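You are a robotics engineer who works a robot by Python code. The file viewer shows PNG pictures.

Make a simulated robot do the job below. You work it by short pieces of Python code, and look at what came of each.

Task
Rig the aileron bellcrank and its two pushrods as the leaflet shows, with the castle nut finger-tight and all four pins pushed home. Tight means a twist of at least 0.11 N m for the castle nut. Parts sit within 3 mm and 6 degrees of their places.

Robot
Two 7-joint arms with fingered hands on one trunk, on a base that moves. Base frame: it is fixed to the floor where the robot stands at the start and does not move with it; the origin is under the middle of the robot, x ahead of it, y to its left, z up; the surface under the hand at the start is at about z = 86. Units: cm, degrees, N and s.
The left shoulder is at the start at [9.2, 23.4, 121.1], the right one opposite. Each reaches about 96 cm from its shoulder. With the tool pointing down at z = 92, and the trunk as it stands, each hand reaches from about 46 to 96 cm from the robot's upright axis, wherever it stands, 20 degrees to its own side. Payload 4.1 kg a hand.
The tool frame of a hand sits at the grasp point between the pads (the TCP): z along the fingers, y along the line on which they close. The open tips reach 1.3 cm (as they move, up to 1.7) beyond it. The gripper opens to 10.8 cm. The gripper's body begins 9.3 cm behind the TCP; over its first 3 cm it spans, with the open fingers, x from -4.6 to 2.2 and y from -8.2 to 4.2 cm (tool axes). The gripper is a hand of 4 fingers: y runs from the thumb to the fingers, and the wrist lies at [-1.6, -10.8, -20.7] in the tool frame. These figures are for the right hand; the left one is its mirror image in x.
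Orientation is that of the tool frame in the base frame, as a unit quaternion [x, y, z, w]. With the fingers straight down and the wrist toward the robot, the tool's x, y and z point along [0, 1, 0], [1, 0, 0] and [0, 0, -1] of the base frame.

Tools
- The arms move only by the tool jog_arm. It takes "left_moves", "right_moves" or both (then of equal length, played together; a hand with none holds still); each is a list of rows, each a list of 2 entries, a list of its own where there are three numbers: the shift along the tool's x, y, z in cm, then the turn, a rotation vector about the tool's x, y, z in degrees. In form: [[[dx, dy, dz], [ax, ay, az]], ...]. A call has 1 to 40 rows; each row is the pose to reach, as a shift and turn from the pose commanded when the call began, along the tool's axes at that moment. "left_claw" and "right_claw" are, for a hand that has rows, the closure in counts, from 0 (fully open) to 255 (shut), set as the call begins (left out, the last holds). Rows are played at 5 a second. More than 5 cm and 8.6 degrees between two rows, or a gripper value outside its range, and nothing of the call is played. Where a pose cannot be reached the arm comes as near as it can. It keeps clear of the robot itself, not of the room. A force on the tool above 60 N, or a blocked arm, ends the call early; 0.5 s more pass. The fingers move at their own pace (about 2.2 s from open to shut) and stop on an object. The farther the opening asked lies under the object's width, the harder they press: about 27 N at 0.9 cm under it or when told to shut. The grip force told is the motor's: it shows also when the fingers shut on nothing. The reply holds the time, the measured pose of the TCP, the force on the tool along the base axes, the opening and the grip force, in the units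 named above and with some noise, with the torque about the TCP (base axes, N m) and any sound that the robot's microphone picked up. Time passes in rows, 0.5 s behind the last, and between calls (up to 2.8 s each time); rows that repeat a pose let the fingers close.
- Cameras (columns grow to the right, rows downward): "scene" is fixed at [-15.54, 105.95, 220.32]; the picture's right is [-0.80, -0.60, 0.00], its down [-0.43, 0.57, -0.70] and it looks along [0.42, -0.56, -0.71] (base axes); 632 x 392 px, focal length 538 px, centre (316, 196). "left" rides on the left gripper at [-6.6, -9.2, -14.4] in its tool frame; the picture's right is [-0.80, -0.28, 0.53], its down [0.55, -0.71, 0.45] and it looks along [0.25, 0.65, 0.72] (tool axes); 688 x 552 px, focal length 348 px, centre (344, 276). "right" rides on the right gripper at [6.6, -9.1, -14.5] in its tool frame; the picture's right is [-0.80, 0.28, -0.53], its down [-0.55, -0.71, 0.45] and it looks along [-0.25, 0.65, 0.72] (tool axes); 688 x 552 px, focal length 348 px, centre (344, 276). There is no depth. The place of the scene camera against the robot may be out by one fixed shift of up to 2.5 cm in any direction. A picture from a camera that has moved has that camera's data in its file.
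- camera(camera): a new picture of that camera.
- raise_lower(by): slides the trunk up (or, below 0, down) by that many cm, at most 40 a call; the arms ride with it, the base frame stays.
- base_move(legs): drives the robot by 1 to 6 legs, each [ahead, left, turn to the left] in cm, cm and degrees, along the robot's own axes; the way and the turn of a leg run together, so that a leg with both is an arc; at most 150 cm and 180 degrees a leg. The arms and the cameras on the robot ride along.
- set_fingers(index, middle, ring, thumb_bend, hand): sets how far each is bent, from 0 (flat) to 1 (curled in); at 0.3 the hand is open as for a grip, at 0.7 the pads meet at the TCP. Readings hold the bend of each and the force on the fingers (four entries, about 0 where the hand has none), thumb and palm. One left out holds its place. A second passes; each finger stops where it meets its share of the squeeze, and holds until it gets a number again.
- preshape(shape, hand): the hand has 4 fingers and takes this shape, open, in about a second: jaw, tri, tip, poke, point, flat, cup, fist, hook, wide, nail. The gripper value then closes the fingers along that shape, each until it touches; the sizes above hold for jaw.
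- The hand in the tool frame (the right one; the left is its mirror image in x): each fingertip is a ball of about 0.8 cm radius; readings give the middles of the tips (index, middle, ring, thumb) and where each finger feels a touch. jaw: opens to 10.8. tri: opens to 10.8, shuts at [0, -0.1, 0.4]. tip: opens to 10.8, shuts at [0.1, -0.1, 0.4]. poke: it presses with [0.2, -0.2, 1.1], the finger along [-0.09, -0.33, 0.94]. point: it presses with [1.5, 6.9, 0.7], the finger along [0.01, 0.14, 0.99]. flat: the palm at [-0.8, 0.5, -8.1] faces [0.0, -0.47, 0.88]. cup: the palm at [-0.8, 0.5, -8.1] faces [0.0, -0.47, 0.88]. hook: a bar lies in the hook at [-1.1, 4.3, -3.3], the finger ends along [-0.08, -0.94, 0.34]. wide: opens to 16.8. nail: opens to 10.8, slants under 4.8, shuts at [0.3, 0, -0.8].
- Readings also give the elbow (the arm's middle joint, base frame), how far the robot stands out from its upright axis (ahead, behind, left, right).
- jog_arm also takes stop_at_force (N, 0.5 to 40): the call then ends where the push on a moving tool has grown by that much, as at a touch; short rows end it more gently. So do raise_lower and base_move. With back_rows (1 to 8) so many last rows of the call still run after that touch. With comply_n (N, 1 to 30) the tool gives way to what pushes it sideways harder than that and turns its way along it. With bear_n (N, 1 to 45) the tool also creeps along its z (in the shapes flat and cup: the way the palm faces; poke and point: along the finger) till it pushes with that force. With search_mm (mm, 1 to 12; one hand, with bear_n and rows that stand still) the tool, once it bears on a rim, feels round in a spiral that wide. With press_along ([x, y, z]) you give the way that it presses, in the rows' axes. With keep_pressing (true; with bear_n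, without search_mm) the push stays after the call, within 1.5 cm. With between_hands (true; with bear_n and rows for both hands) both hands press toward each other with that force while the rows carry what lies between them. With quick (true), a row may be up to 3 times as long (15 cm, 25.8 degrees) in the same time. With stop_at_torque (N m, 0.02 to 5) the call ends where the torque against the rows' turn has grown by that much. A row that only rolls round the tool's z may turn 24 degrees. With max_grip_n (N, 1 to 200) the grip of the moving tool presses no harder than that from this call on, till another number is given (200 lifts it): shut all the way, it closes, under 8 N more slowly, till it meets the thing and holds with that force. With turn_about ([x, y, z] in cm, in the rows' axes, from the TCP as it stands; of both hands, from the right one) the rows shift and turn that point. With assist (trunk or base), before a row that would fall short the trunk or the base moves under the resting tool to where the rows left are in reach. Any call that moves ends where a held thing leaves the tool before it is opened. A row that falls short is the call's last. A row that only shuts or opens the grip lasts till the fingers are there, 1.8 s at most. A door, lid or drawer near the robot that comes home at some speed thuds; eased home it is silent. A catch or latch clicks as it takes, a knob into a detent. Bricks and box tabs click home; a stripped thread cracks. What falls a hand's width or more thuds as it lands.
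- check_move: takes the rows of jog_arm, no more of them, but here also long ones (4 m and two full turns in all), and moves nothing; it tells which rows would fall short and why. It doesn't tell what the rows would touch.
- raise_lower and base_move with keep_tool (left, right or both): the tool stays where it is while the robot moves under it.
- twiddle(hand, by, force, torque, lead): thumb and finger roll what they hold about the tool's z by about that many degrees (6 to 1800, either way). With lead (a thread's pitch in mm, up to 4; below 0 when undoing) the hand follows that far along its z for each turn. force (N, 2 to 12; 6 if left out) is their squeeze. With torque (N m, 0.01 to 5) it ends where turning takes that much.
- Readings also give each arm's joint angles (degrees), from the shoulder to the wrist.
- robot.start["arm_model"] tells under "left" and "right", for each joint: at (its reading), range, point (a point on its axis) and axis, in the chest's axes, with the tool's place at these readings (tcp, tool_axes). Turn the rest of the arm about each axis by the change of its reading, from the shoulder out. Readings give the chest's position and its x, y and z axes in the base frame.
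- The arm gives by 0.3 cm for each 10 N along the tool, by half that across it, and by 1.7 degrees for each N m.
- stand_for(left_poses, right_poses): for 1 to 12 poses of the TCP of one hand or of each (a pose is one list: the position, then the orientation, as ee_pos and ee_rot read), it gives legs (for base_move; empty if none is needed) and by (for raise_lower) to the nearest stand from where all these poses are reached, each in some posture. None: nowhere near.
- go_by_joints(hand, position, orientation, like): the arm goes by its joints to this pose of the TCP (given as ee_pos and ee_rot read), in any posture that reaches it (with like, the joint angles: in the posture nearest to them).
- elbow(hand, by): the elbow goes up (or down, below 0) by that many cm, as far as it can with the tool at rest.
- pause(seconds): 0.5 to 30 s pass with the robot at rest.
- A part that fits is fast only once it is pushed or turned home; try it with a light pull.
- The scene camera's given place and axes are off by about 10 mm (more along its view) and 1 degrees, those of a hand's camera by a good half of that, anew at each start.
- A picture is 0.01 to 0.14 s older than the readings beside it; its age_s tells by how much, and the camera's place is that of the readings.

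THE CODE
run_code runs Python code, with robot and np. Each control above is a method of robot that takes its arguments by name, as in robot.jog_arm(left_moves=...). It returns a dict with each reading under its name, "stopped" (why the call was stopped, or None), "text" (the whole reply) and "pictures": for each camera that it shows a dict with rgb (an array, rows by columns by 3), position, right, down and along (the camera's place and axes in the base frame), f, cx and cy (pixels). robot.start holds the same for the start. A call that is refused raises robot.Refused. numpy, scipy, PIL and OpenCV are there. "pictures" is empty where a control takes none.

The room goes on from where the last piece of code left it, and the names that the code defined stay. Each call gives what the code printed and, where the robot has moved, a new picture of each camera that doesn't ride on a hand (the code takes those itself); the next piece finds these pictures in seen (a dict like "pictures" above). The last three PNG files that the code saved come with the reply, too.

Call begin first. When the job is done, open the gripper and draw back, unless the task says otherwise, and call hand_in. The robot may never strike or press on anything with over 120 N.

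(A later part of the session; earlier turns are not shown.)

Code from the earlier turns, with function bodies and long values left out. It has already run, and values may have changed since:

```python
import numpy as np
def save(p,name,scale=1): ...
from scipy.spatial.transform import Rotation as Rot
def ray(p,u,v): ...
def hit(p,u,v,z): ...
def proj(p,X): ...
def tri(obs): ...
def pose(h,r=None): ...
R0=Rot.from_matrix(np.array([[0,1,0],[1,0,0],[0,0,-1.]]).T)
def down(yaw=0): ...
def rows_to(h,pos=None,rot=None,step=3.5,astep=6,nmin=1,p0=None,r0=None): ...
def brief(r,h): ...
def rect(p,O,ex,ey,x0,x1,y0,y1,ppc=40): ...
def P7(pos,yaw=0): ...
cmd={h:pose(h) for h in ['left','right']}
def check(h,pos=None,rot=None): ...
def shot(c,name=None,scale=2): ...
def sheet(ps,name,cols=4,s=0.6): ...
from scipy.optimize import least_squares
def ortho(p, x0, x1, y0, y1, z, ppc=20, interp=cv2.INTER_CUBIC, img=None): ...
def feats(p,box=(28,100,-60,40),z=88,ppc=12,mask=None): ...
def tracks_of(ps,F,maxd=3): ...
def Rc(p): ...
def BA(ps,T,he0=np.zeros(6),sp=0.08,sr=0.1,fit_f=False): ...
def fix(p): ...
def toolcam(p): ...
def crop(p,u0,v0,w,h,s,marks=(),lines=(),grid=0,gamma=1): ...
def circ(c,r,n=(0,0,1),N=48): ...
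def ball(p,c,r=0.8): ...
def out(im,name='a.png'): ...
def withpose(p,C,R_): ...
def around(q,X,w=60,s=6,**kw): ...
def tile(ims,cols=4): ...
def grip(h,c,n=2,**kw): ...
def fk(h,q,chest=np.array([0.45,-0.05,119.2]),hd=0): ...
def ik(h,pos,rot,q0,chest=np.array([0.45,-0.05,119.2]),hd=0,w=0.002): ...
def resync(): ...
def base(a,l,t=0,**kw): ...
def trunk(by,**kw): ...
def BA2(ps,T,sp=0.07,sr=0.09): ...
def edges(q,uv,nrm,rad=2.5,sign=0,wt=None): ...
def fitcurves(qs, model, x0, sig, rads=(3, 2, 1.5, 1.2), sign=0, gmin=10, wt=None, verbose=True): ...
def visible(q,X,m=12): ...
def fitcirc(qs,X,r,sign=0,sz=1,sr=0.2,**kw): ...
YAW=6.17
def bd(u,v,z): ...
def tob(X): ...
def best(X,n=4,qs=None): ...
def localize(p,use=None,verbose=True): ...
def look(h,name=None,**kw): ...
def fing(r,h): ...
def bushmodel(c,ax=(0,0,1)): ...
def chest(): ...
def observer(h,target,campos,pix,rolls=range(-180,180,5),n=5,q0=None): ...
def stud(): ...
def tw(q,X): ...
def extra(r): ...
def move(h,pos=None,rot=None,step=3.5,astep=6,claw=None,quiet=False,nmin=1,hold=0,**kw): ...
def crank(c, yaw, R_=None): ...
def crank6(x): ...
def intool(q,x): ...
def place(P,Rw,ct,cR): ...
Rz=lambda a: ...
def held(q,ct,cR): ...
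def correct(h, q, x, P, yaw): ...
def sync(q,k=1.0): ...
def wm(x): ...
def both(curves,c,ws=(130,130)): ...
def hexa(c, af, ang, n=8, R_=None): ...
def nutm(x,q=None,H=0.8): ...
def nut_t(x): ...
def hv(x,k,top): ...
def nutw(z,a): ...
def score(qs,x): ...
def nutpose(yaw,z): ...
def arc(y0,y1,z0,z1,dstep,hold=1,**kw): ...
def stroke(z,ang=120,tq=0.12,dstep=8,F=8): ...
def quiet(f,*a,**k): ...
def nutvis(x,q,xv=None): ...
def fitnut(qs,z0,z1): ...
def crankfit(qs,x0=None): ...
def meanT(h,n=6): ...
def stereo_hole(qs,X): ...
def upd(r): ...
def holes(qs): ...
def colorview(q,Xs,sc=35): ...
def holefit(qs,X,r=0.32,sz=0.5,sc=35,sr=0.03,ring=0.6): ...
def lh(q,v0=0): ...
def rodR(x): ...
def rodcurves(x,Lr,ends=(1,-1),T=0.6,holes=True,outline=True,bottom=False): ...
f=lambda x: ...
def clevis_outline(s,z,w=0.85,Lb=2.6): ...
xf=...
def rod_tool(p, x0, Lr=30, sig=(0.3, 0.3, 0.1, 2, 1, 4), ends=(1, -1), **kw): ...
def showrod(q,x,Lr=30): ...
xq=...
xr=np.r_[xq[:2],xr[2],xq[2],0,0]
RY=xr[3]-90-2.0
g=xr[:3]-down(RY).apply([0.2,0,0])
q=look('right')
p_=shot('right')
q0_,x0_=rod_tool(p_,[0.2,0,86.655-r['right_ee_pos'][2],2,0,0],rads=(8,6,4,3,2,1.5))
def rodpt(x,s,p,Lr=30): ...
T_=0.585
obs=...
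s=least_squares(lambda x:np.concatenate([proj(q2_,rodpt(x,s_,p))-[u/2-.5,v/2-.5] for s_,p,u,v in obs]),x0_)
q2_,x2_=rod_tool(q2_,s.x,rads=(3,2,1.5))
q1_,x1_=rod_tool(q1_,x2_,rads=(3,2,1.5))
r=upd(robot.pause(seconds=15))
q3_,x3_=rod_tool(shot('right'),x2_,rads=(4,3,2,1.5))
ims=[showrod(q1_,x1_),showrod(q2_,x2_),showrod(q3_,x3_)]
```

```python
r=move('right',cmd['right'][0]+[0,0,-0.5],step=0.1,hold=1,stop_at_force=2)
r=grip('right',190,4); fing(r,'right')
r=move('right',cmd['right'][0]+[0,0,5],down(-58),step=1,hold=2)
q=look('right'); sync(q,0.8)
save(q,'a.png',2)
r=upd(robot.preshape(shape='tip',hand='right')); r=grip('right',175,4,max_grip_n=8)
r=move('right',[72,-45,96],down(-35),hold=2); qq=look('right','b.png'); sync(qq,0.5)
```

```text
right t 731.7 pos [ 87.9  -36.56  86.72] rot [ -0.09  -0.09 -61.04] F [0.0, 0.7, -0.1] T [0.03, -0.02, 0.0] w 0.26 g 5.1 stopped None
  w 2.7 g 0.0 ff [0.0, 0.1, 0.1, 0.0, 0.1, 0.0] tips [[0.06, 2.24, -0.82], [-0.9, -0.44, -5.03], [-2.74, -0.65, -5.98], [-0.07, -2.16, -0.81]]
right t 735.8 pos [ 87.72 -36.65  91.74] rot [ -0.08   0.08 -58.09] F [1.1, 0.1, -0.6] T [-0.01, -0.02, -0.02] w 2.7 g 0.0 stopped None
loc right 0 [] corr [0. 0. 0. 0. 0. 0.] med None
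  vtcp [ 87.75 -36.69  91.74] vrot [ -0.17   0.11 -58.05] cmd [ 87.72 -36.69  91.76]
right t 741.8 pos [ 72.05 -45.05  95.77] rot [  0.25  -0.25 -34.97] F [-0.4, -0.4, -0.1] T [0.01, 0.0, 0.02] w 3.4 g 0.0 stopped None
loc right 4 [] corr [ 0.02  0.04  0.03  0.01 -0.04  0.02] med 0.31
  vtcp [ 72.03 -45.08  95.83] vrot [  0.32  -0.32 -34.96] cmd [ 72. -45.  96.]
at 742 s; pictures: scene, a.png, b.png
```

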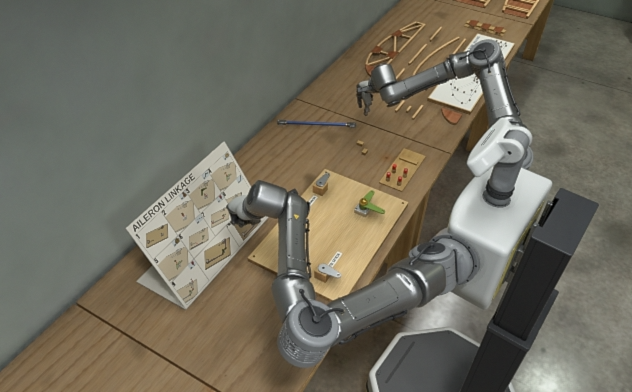

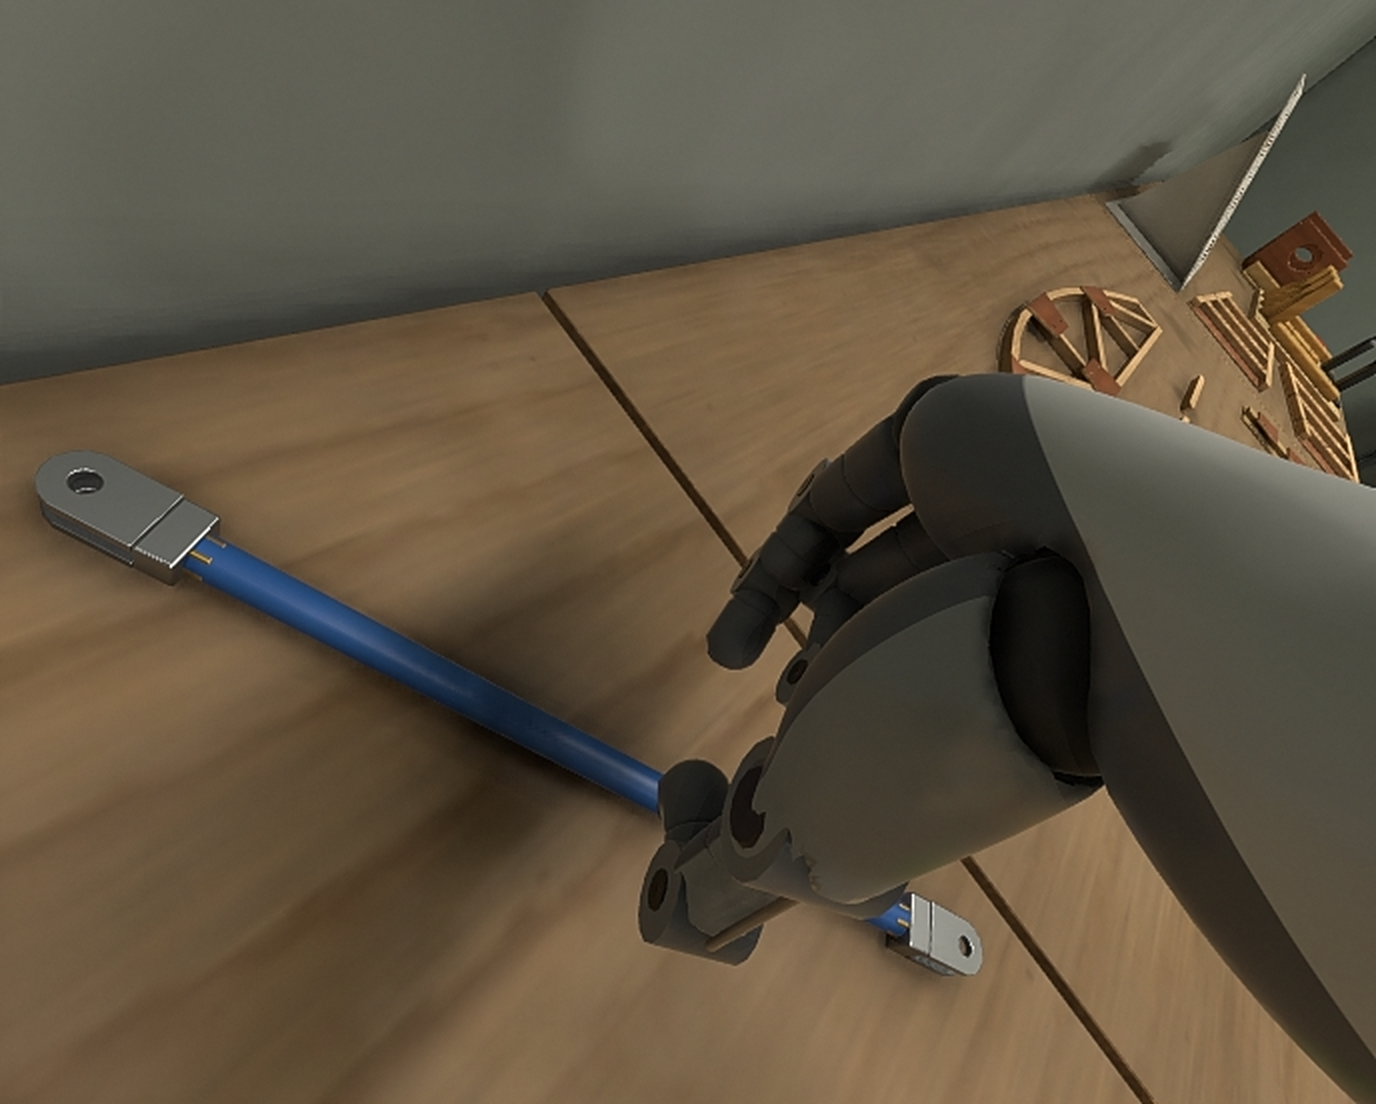

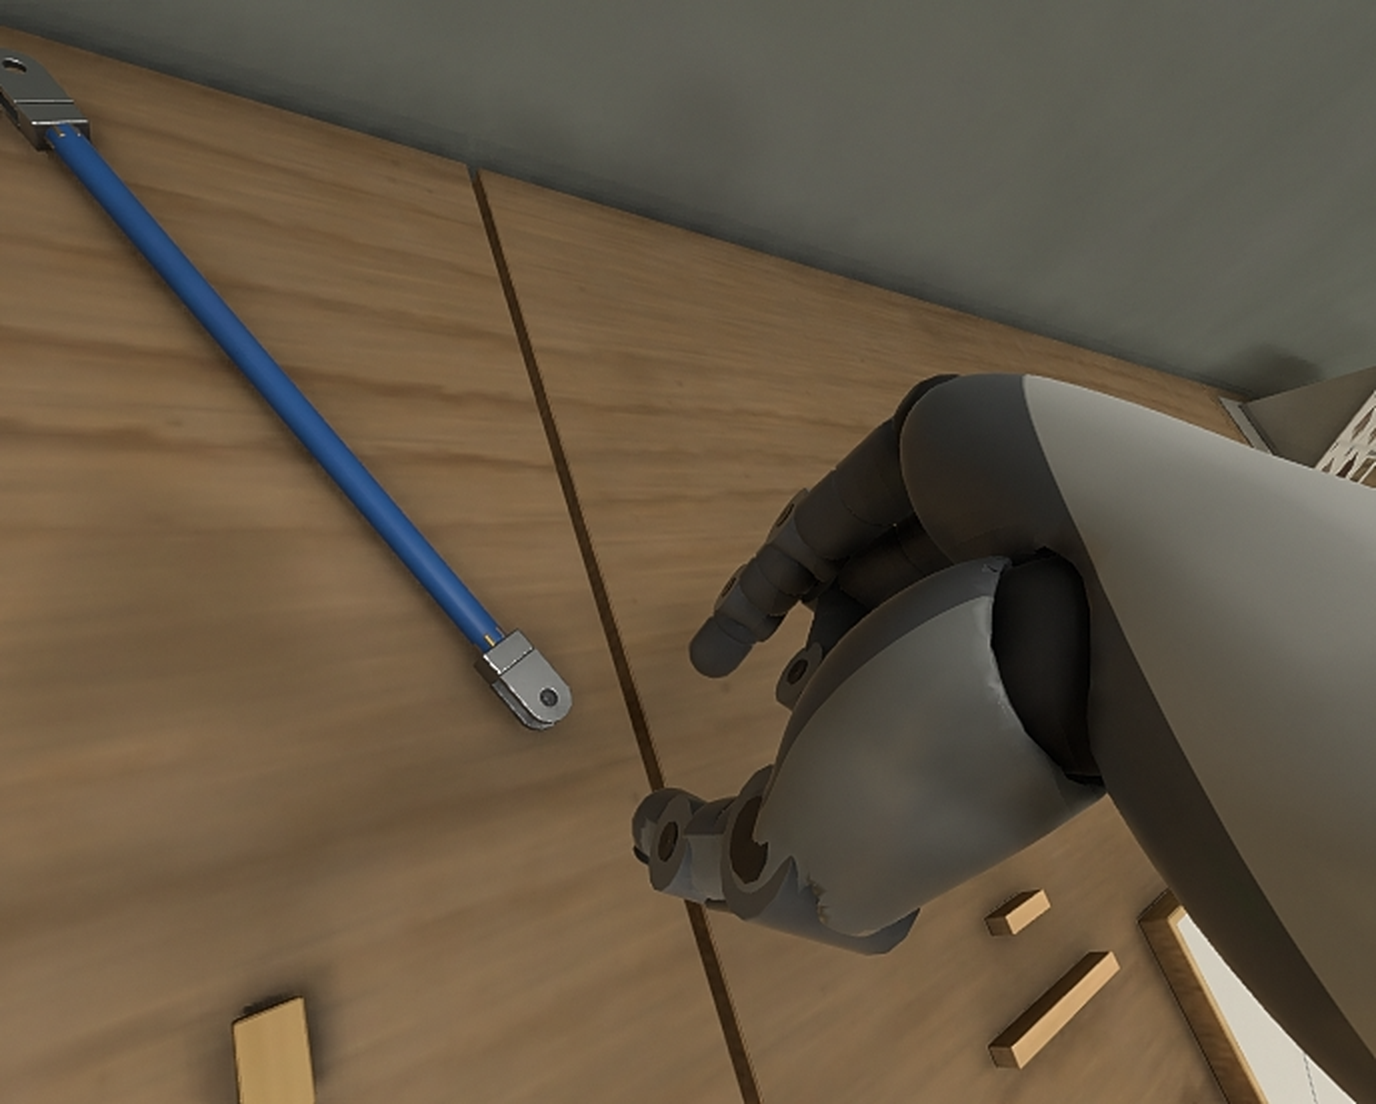

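```python
A=hit(q,85/2-.5,482/2-.5,87.24); Bn=hit(qq,548/2-.5,697/2-.5,87.24); print(A,Bn,np.linalg.norm(A-Bn))
x0=[*(A[:2]+Bn[:2])/2,np.degrees(np.arctan2(*(A-Bn)[[1,0]]))]
xq=fitcurves([q,qq],lambda x,q:rodcurves(np.r_[x[0],x[1],xr[2],x[2],0,0],30,T=0.585),x0,[.5,.5,2],rads=(4,3,2,1.5))
xr=np.r_[xq[:2],xr[2],xq[2],0,0]
c1=hit(qq,233/2-.5,1020/2-.5,87.47); c2=hit(qq,303/2-.5,997/2-.5,87.47); print(c1,c2)
BLK=(c1+c2)/2-Rz(YAW).apply([1.25,0,0]); print(BLK)
RY=xr[3]-90-2
gp=rodpt(xr,-1,(-1.3,0,0)); g=gp-down(RY).apply([0.05,0,0])
r=move('right',[g[0],g[1],91],down(RY),hold=2); q=look('right'); sync(q,0.6)
r=move('right',[g[0],g[1],87.7],down(RY),step=1,hold=1,stop_at_force=3)
r=move('right',[g[0],g[1],86.9],down(RY),step=0.05,hold=2,stop_at_force=1.5); fing(r,'right')
q=look('right')
out(around(q,gp,200,5,gamma=0.7,lines=[proj(q,c) for c in rodcurves(xr,30,T=0.585,bottom=True)]))
```

```text
[100.4  -28.19  87.24] [ 75.47 -45.04  87.24] 30.091610081274272
fit [87.937, -36.625, 34.183] med 0.59 n 183
[ 68.17 -35.74  87.47] [ 68.24 -37.21  87.47]
[ 66.96 -36.61  87.47]
right t 743.5 pos [ 76.68 -44.36  91.01] rot [ -0.17   0.   -57.95] F [0.3, 0.4, 0.4] T [-0.03, -0.03, 0.0] w 3.4 g 0.0 stopped None
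loc right 2 [] corr [-0.    0.03 -0.    0.01 -0.01  0.01] med 0.78
  vtcp [ 76.6  -44.33  90.86] vrot [ -0.15   0.01 -57.93] cmd [ 76.56 -44.35  91.  ]
right t 745.4 pos [ 76.61 -44.21  87.82] rot [ -0.17   0.   -57.95] F [-0.1, 0.0, 0.5] T [-0.01, 0.02, -0.03] w 3.4 g 0.1 stopped None
right t 748.4 pos [ 76.83 -44.24  87.44] rot [ -0.17   0.   -57.95] F [0.1, 0.2, 0.1] T [0.02, 0.01, 0.01] w 3.4 g 0.1 stopped stopped in row 12 (right hand): the force on the tool changed by as much as was asked; the commanded pose now lies on the row's line, as far along as the tool got
  w 3.4 g 0.1 ff [0.2, 0.1, 0.0, 0.1, 0.0, 0.0] tips [[-0.05, 2.48, 0.4], [-0.9, -0.44, -5.03], [-2.71, -0.76, -5.88], [-0.14, -2.49, 0.32]]
loc right 3 [] corr [-0.03 -0.01 -0.02  0.01  0.02  0.  ] med 0.68
  vtcp [ 76.57 -44.39  87.33] vrot [ -0.1   -0.05 -57.79] cmd [ 76.56 -44.35  87.32]
at 748 s; pictures: scene, a.png
```

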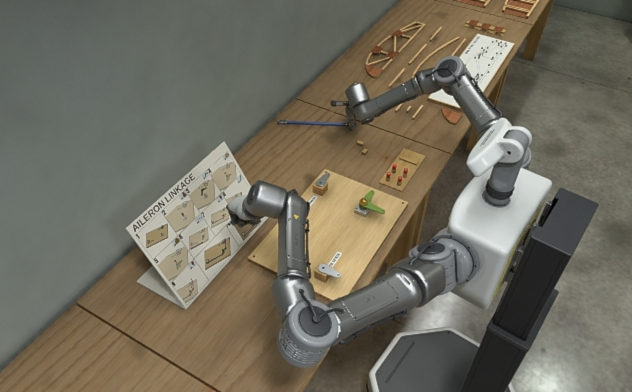

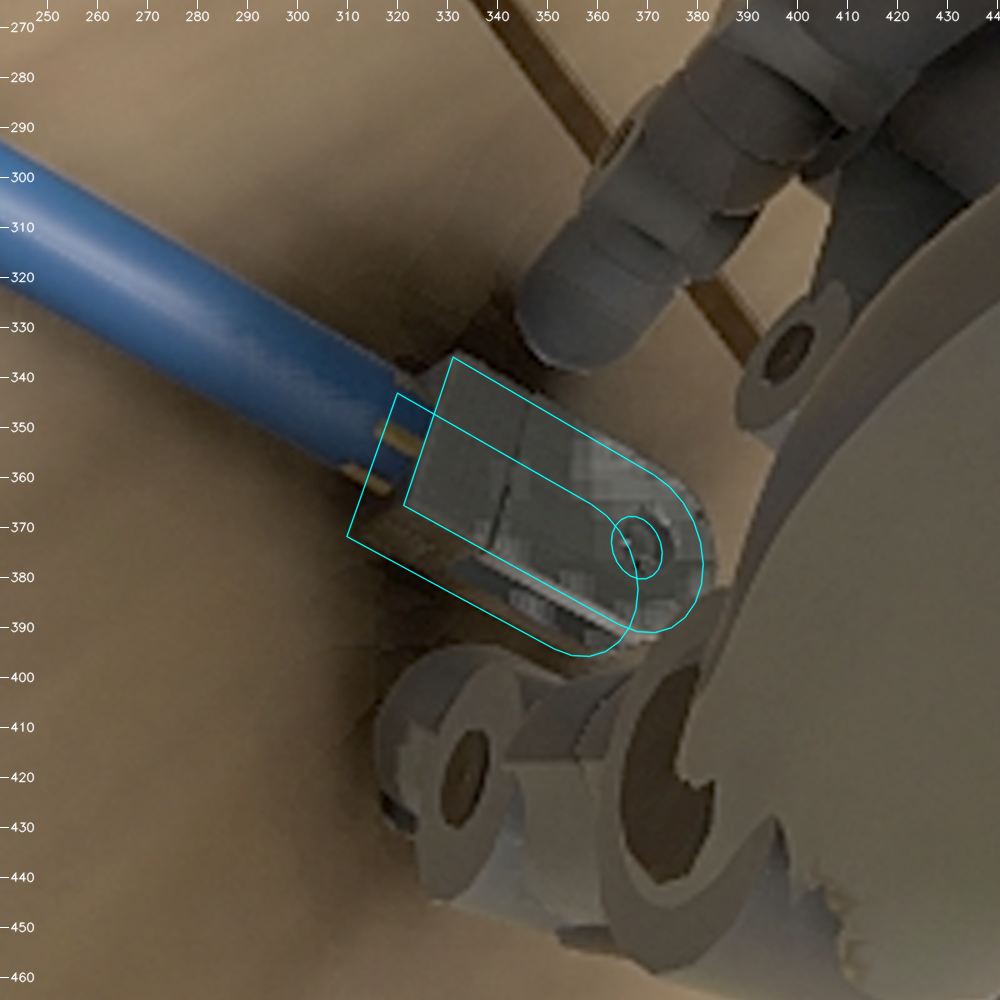

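```python
r=move('right',cmd['right'][0]+[0,0,-0.15],nmin=2,hold=1)
r=grip('right',255,7,max_grip_n=8); brief(r,'right'); fing(r,'right')
qa_=look('right')
r=move('right',cmd['right'][0]+[0,0,2.3],step=0.4,hold=2); fing(r,'right'); meanT('right',3)
qb_=look('right','b.png')
out(tile([crop(k,290,310,130,130,5,gamma=0.7) for k in (qa_,qb_)],2))
```

```text
right t 749.1 pos [ 76.84 -44.26  87.41] rot [ -0.25  -0.08 -57.95] F [-0.4, -0.8, 2.2] T [-0.09, -0.04, -0.02] w 3.44 g 0.1 stopped None
right t 751.6 pos [ 76.52 -44.41  87.4 ] rot [ -0.08  -0.25 -57.95] F [0.9, -1.3, 4.0] T [-0.02, -0.06, 0.01] w 1.0 g 8.2 stopped None
  w 1.0 g 8.2 ff [12.0, 0.0, 0.1, 0.0, 7.7, 0.1] tips [[0.02, 1.28, 0.5], [-0.91, -0.26, -6.16], [-2.68, -0.5, -6.99], [0.01, -1.63, 0.26]]
loc right 2 [] corr [-0.04 -0.05  0.03 -0.03  0.   -0.03] med 0.59
  vtcp [ 76.52 -44.37  87.37] vrot [ -0.1   -0.29 -57.91] cmd [ 76.56 -44.35  87.17]
right t 753.7 pos [ 76.64 -44.31  89.33] rot [  0.     0.   -57.84] F [-0.3, -0.4, -0.3] T [0.01, 0.01, 0.01] w 0.93 g 7.9 stopped None
  w 0.93 g 7.9 ff [7.8, 0.0, 0.0, 0.1, 7.9, 0.1] tips [[0.02, 1.28, 0.5], [-0.94, -0.24, -6.4], [-2.75, -0.47, -7.04], [0.01, -1.63, 0.39]]
T [-0.007  0.007  0.003] F [ 0.123  0.02  -0.567]
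loc right 2 [] corr [-0.05 -0.01 -0.02 -0.    0.03 -0.02] med 0.57
  vtcp [ 76.53 -44.37  89.32] vrot [ -0.13  -0.08 -57.94] cmd [ 76.56 -44.35  89.47]
at 755 s; pictures: scene, b.png, a.png
```

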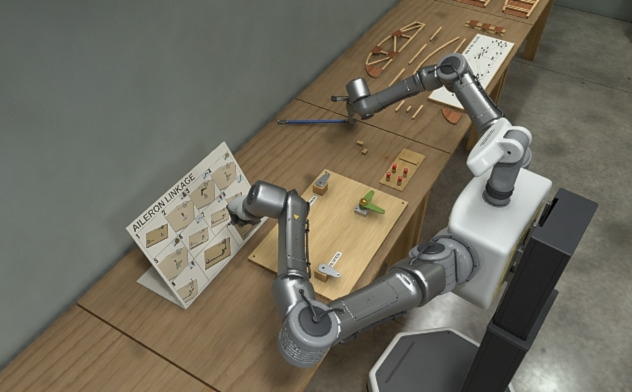

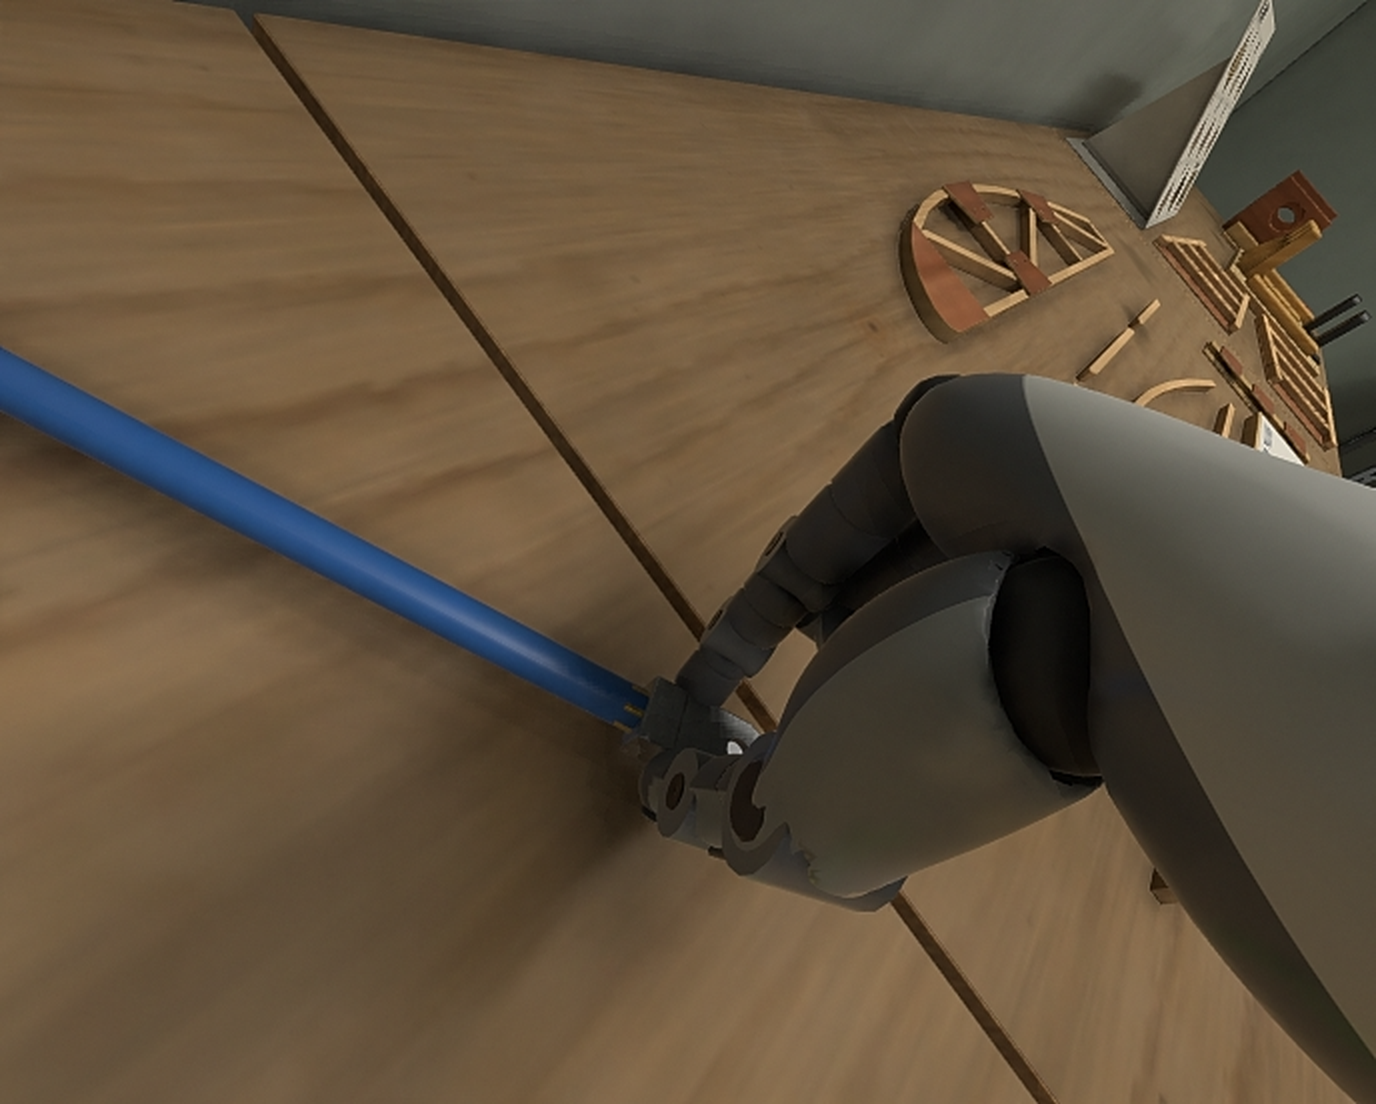

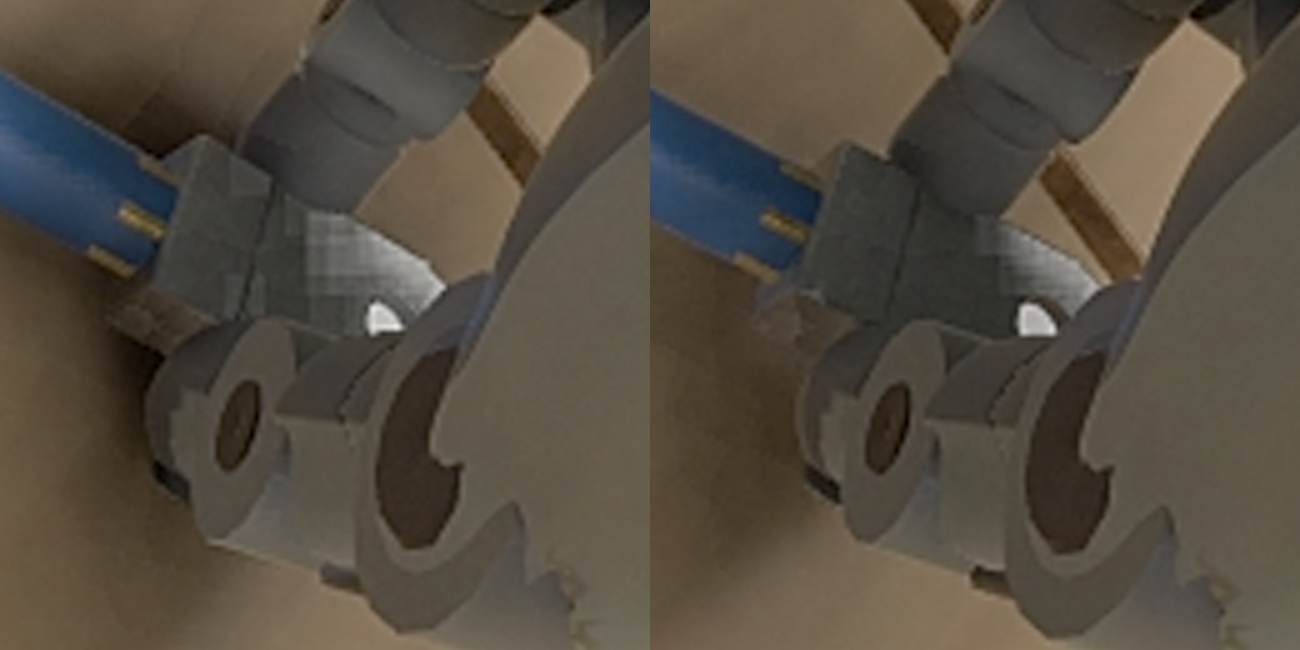

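```python
def path(h,poses,hold=1,**kw):
    p0,r0=cmd[h]
    rows=[[r0.inv().apply(np.array(p)-p0).tolist(),(r0.inv()*R_).as_rotvec(degrees=True).tolist()] for p,R_ in poses]; rows+=[rows[-1]]*hold
    r=upd(robot.jog_arm(**{h+'_moves':rows},**kw))
    cmd[h]=pose(h) if r['stopped'] else (np.array(poses[-1][0],float),poses[-1][1]); brief(r,h); return r
def tractrix(P0,P1,F,z,off,n):
    F=np.array(F[:2],float); L_=np.linalg.norm(F-P0[:2]); ps=[]
    for i in range(1,n*10+1):
        P=P0[:2]+(P1[:2]-P0[:2])*i/n/10; d=(F-P)/np.linalg.norm(F-P); F=P+L_*d
        if i%10==0: ps.append((np.r_[P,z],down(np.degrees(np.arctan2(d[1],d[0]))+off)))
    return ps,F
ps,Ff=tractrix(cmd['right'][0],BLK+Rz(YAW).apply([0.2,0,0]),rodpt(xr,1,(0.8,0,0)),cmd['right'][0][2],-92,20); print(Ff,check('right',*ps[-1]))
r=path('right',ps,hold=2,stop_at_force=4); fing(r,'right')
q=look('right','b.png')
blk=[BLK+Rz(YAW).apply([[1.25,.73,0],[1.25,-.73,0],[-1.25,-.73,0],[-1.25,.73,0],[1.25,.73,0]])]
out(crop(q,260,290,160,160,5,gamma=0.7,lines=[proj(q,c) for c in blk]))
```

```text
[ 95.92 -29.81] True
right t 761.0 pos [ 67.19 -36.58  89.43] rot [  0.18   0.18 -78.64] F [0.1, -0.2, 0.1] T [-0.03, 0.01, -0.02] w 0.97 g 8.0 stopped None
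  w 0.97 g 8.0 ff [8.5, 0.0, 0.0, 0.0, 8.5, 0.1] tips [[0.02, 1.28, 0.5], [-0.94, -0.24, -6.4], [-2.75, -0.47, -7.04], [-0.08, -1.59, 0.29]]
loc right 1 [] corr [-0.04  0.01 -0.05  0.03  0.05 -0.02] med 0.1
  vtcp [ 67.06 -36.57  89.41] vrot [  0.12   0.07 -78.65] cmd [ 67.16 -36.59  89.47]
at 761 s; pictures: scene, b.png, a.png
```

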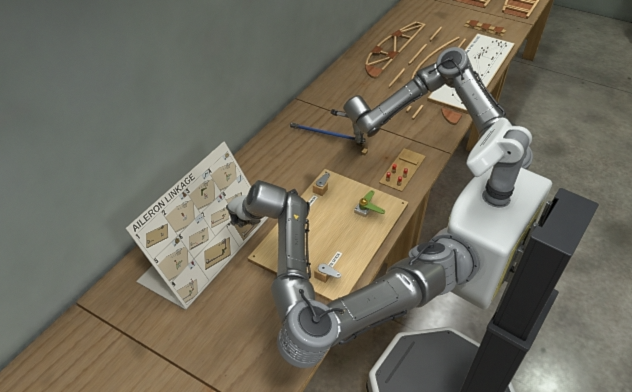

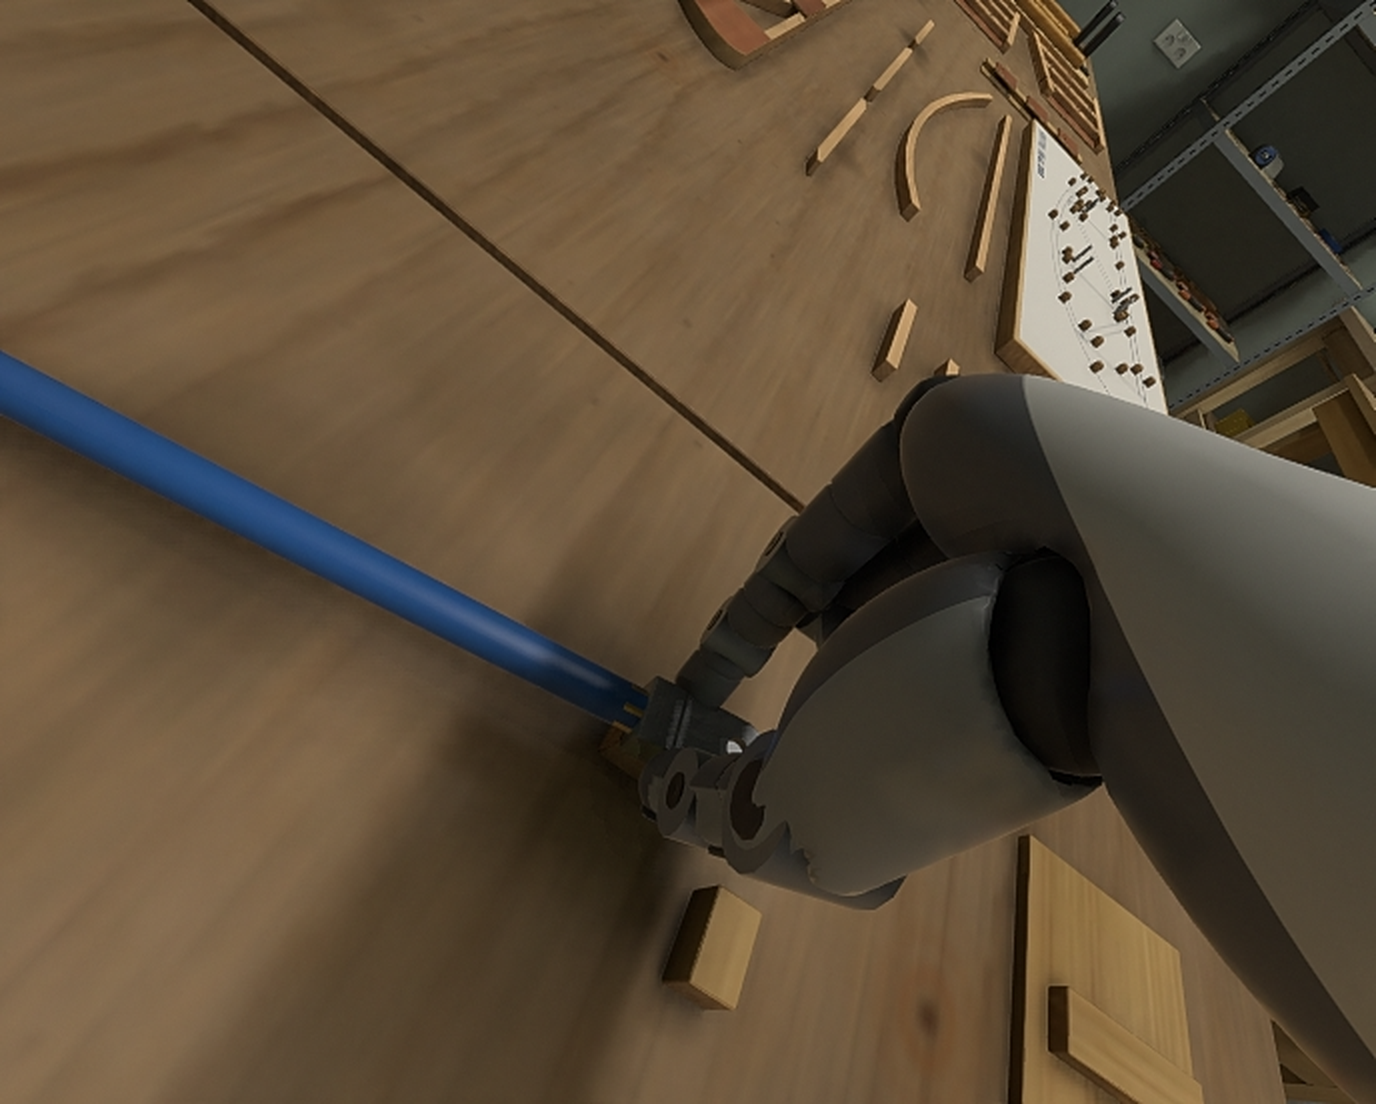

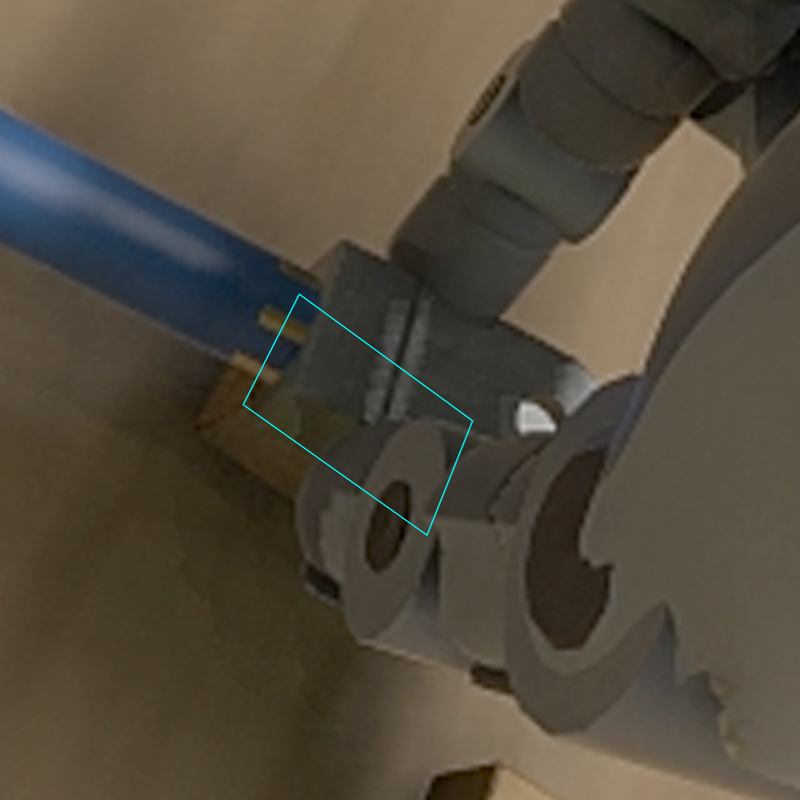

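```python
r=move('right',cmd['right'][0]+[0,0,-1.0],step=0.06,hold=2,stop_at_force=1.5); fing(r,'right')
r=grip('right',212,3); r=grip('right',180,3); fing(r,'right')
r=move('right',cmd['right'][0]+[0,0,5],step=1,hold=1)
r=upd(robot.preshape(shape='tri',hand='right')); r=grip('right',180,3,max_grip_n=12)
yaw=np.degrees(np.arctan2(*(Ff-BLK[:2])[[1,0]])); mid=np.r_[BLK[:2]+[0.2,0],0]+Rz(yaw).apply([13.7,0,0]); print(yaw,mid)
r=move('right',[mid[0],mid[1],91.5],down(yaw-90),hold=3); q=look('right','b.png'); sync(q,0.7)
x=fitcurves([q],lambda x,q:rodcurves(x,30,T=0.585),[mid[0],mid[1],87.42,yaw,2.85,0],[.5,.5,.05,2,.1,3],rads=(10,7,4,3,2,1.5)); xr=x
out(tile(showrod(q,x),2))
```

```text
right t 764.4 pos [ 67.14 -36.66  88.86] rot [  0.18   0.18 -78.64] F [0.8, 0.4, -0.4] T [-0.01, 0.03, -0.04] w 1.08 g 7.7 stopped stopped in row 15 (right hand): the force on the tool changed by as much as was asked; the commanded pose now lies on the row's line, as far along as the tool got
  w 1.08 g 7.7 ff [8.6, 0.0, 0.0, 0.0, 8.0, 0.0] tips [[0.02, 1.28, 0.5], [-0.94, -0.24, -6.4], [-2.75, -0.47, -7.04], [-0.08, -1.59, 0.29]]
  w 3.18 g 0.1 ff [0.0, 0.0, 0.0, 0.0, 0.0, 0.1] tips [[0.03, 2.25, 0.39], [-0.98, -0.42, -5.07], [-2.66, -0.82, -6.0], [-0.12, -2.41, 0.29]]
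right t 768.9 pos [ 67.17 -36.45  93.9 ] rot [  0.26   0.09 -78.64] F [-0.5, 0.2, 0.3] T [0.02, 0.0, 0.01] w 3.18 g 0.0 stopped None
13.217519732252331 [ 80.5  -33.48   0.  ]
right t 774.6 pos [ 80.41 -33.38  91.36] rot [ -0.09  -0.09 -76.67] F [0.1, -0.3, -0.5] T [-0.01, 0.0, 0.0] w 3.21 g 0.1 stopped None
loc right 2 [] corr [ 0.08 -0.08  0.11 -0.12 -0.06  0.02] med 0.3
  vtcp [ 80.44 -33.43  91.39] vrot [ -0.09  -0.13 -76.74] cmd [ 80.5  -33.48  91.5 ]
fit [80.273, -33.242, 87.566, 13.72, 1.91, -3.962] med 0.28 n 104
at 775 s; pictures: scene, b.png, a.png
```

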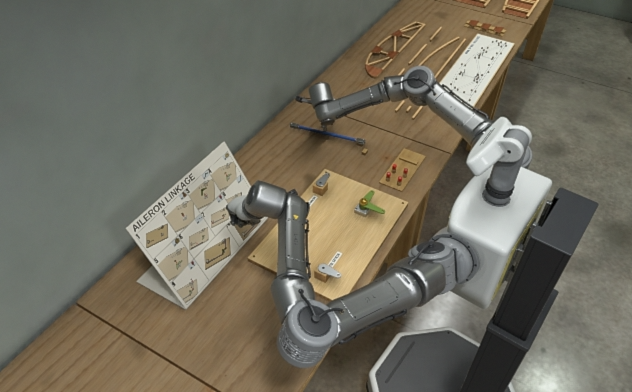

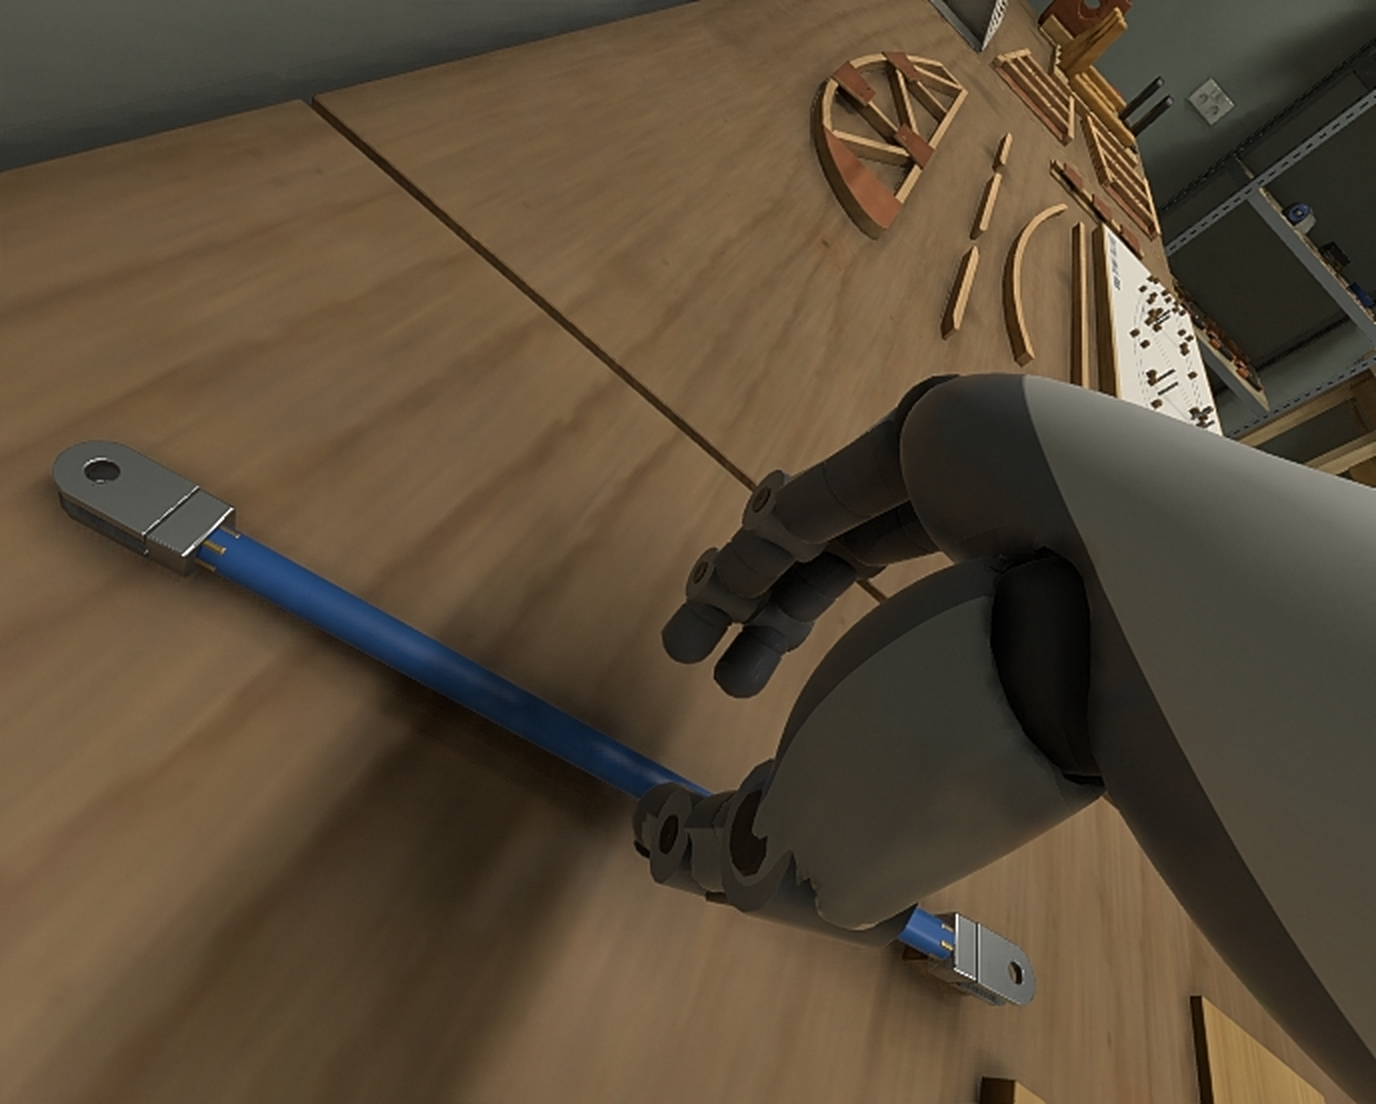

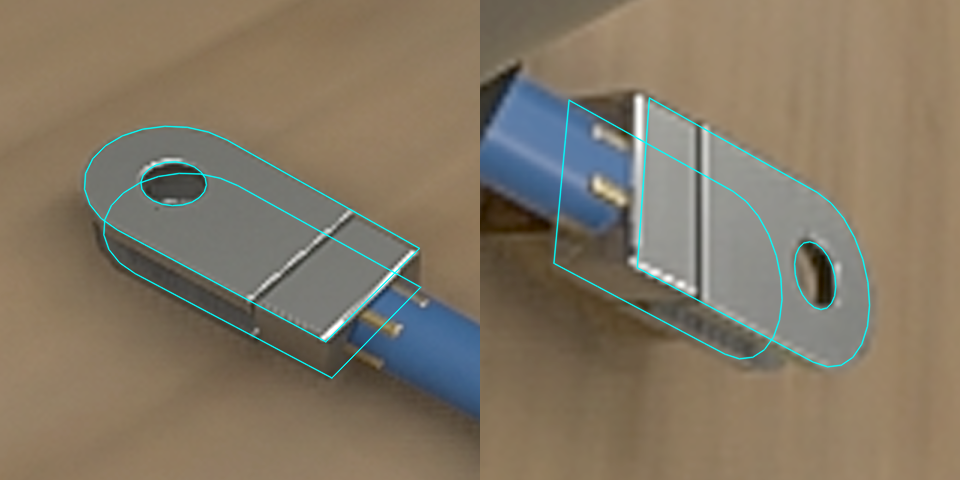

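```python
f3=lambda x:np.r_[x[0],x[1],87.44,x[2],2.83,0]
x=fitcurves([q],lambda x,q:rodcurves(f3(x),30,T=0.585),[xr[0],xr[1],xr[3]],[.5,.5,2],rads=(5,4,3,2,1.5)); xr=f3(x)
Mflip=Rot.from_matrix(np.diag([1,-1,-1.]))
gR=rodR(xr)*Mflip; print((gR*R0.inv()).as_rotvec(degrees=True))
g=xr[:3]-gR.apply([0,0,0.05])
r=move('right',g+[0,0,1.5],gR,step=1,hold=2); q=look('right'); sync(q,0.6)
r=move('right',g,gR,step=0.15,hold=2,stop_at_force=2); fing(r,'right')
qa_,xa_=rod_tool(shot('right'),[0,0,-0.05,0,0,0],rads=(6,4,3,2,1.5))
r=grip('right',255,7,max_grip_n=10); brief(r,'right'); fing(r,'right')
q0_,x0_=rod_tool(shot('right'),xa_,rads=(6,4,3,2,1.5))
r=move('right',cmd['right'][0]+[0,0,1.0],step=0.25,hold=2); fing(r,'right')
q1_,x1_=rod_tool(shot('right'),x0_,rads=(6,4,3,2,1.5))
r=upd(robot.pause(seconds=6)); fing(r,'right'); print(r['right_mean force'])
q2_,x2_=rod_tool(shot('right'),x1_,rads=(6,4,3,2,1.5))
ims=[showrod(q0_,x0_),showrod(q1_,x1_),showrod(q2_,x2_)]
out(tile([i[0] for i in ims]+[i[1] for i in ims],3)); save(q2_,'b.png',2)
```

```text
fit [80.43, -33.213, 13.334] med 0.4 n 102
[ -2.39   1.89 -76.65]
right t 775.7 pos [ 80.52 -33.3   88.99] rot [ -2.36   2.01 -76.77] F [0.6, -0.3, -0.2] T [-0.01, 0.0, -0.02] w 3.21 g 0.2 stopped None
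loc right 2 [] corr [-0.04 -0.03  0.04 -0.04  0.01 -0.03] med 1.05
  vtcp [ 80.43 -33.18  89.04] vrot [ -2.38   2.05 -76.73] cmd [ 80.43 -33.21  88.99]
right t 778.5 pos [ 80.47 -33.41  87.35] rot [ -2.36   2.01 -76.66] F [-0.2, 0.1, -0.5] T [-0.02, 0.01, -0.01] w 3.21 g 0.0 stopped None
  w 3.21 g 0.0 ff [0.1, 0.0, 0.1, 0.0, 0.0, 0.1] tips [[0.92, 2.25, 0.44], [-1.05, 2.37, 0.42], [-2.65, -0.7, -5.94], [-0.24, -2.4, 0.29]]
fit [-0.117, 0.075, 0.13, 0.477, -0.805, -2.421] med 0.36 n 104
right t 781.6 pos [ 80.48 -33.42  87.32] rot [ -2.36   2.01 -76.66] F [0.1, -0.6, 0.3] T [-0.02, -0.01, 0.0] w 0.72 g 10.0 stopped None
  w 0.72 g 10.0 ff [4.1, 4.3, 0.0, 0.0, 8.2, 0.0] tips [[0.86, 0.89, 0.4], [-0.96, 0.87, 0.29], [-2.71, -0.43, -7.05], [-0.08, -1.22, 0.27]]
fit [-0.137, 0.246, 0.205, 0.472, -0.901, -3.697] med 0.41 n 43
right t 783.3 pos [ 80.41 -33.32  88.47] rot [ -2.36   2.01 -76.66] F [0.2, 0.1, -1.2] T [0.01, -0.03, 0.0] w 0.62 g 10.3 stopped None
  w 0.62 g 10.3 ff [4.1, 4.3, 0.1, 0.0, 8.5, 0.1] tips [[0.86, 0.89, 0.4], [-0.91, 0.8, 0.41], [-2.71, -0.43, -7.05], [-0.08, -1.22, 0.27]]
fit [-0.133, 0.315, 0.302, 0.139, -1.693, -4.59] med 0.56 n 47
  w 0.68 g 9.9 ff [3.8, 4.7, 0.0, 0.0, 8.1, 0.0] tips [[1.01, 0.89, 0.43], [-0.91, 0.8, 0.41], [-2.71, -0.43, -7.05], [-0.08, -1.22, 0.27]]
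[0.07, -0.04, -0.94]
fit [-0.127, -0.039, 0.243, -0.553, -1.249, -8.473] med 0.31 n 73
at 789 s; pictures: scene, a.png, b.png
```

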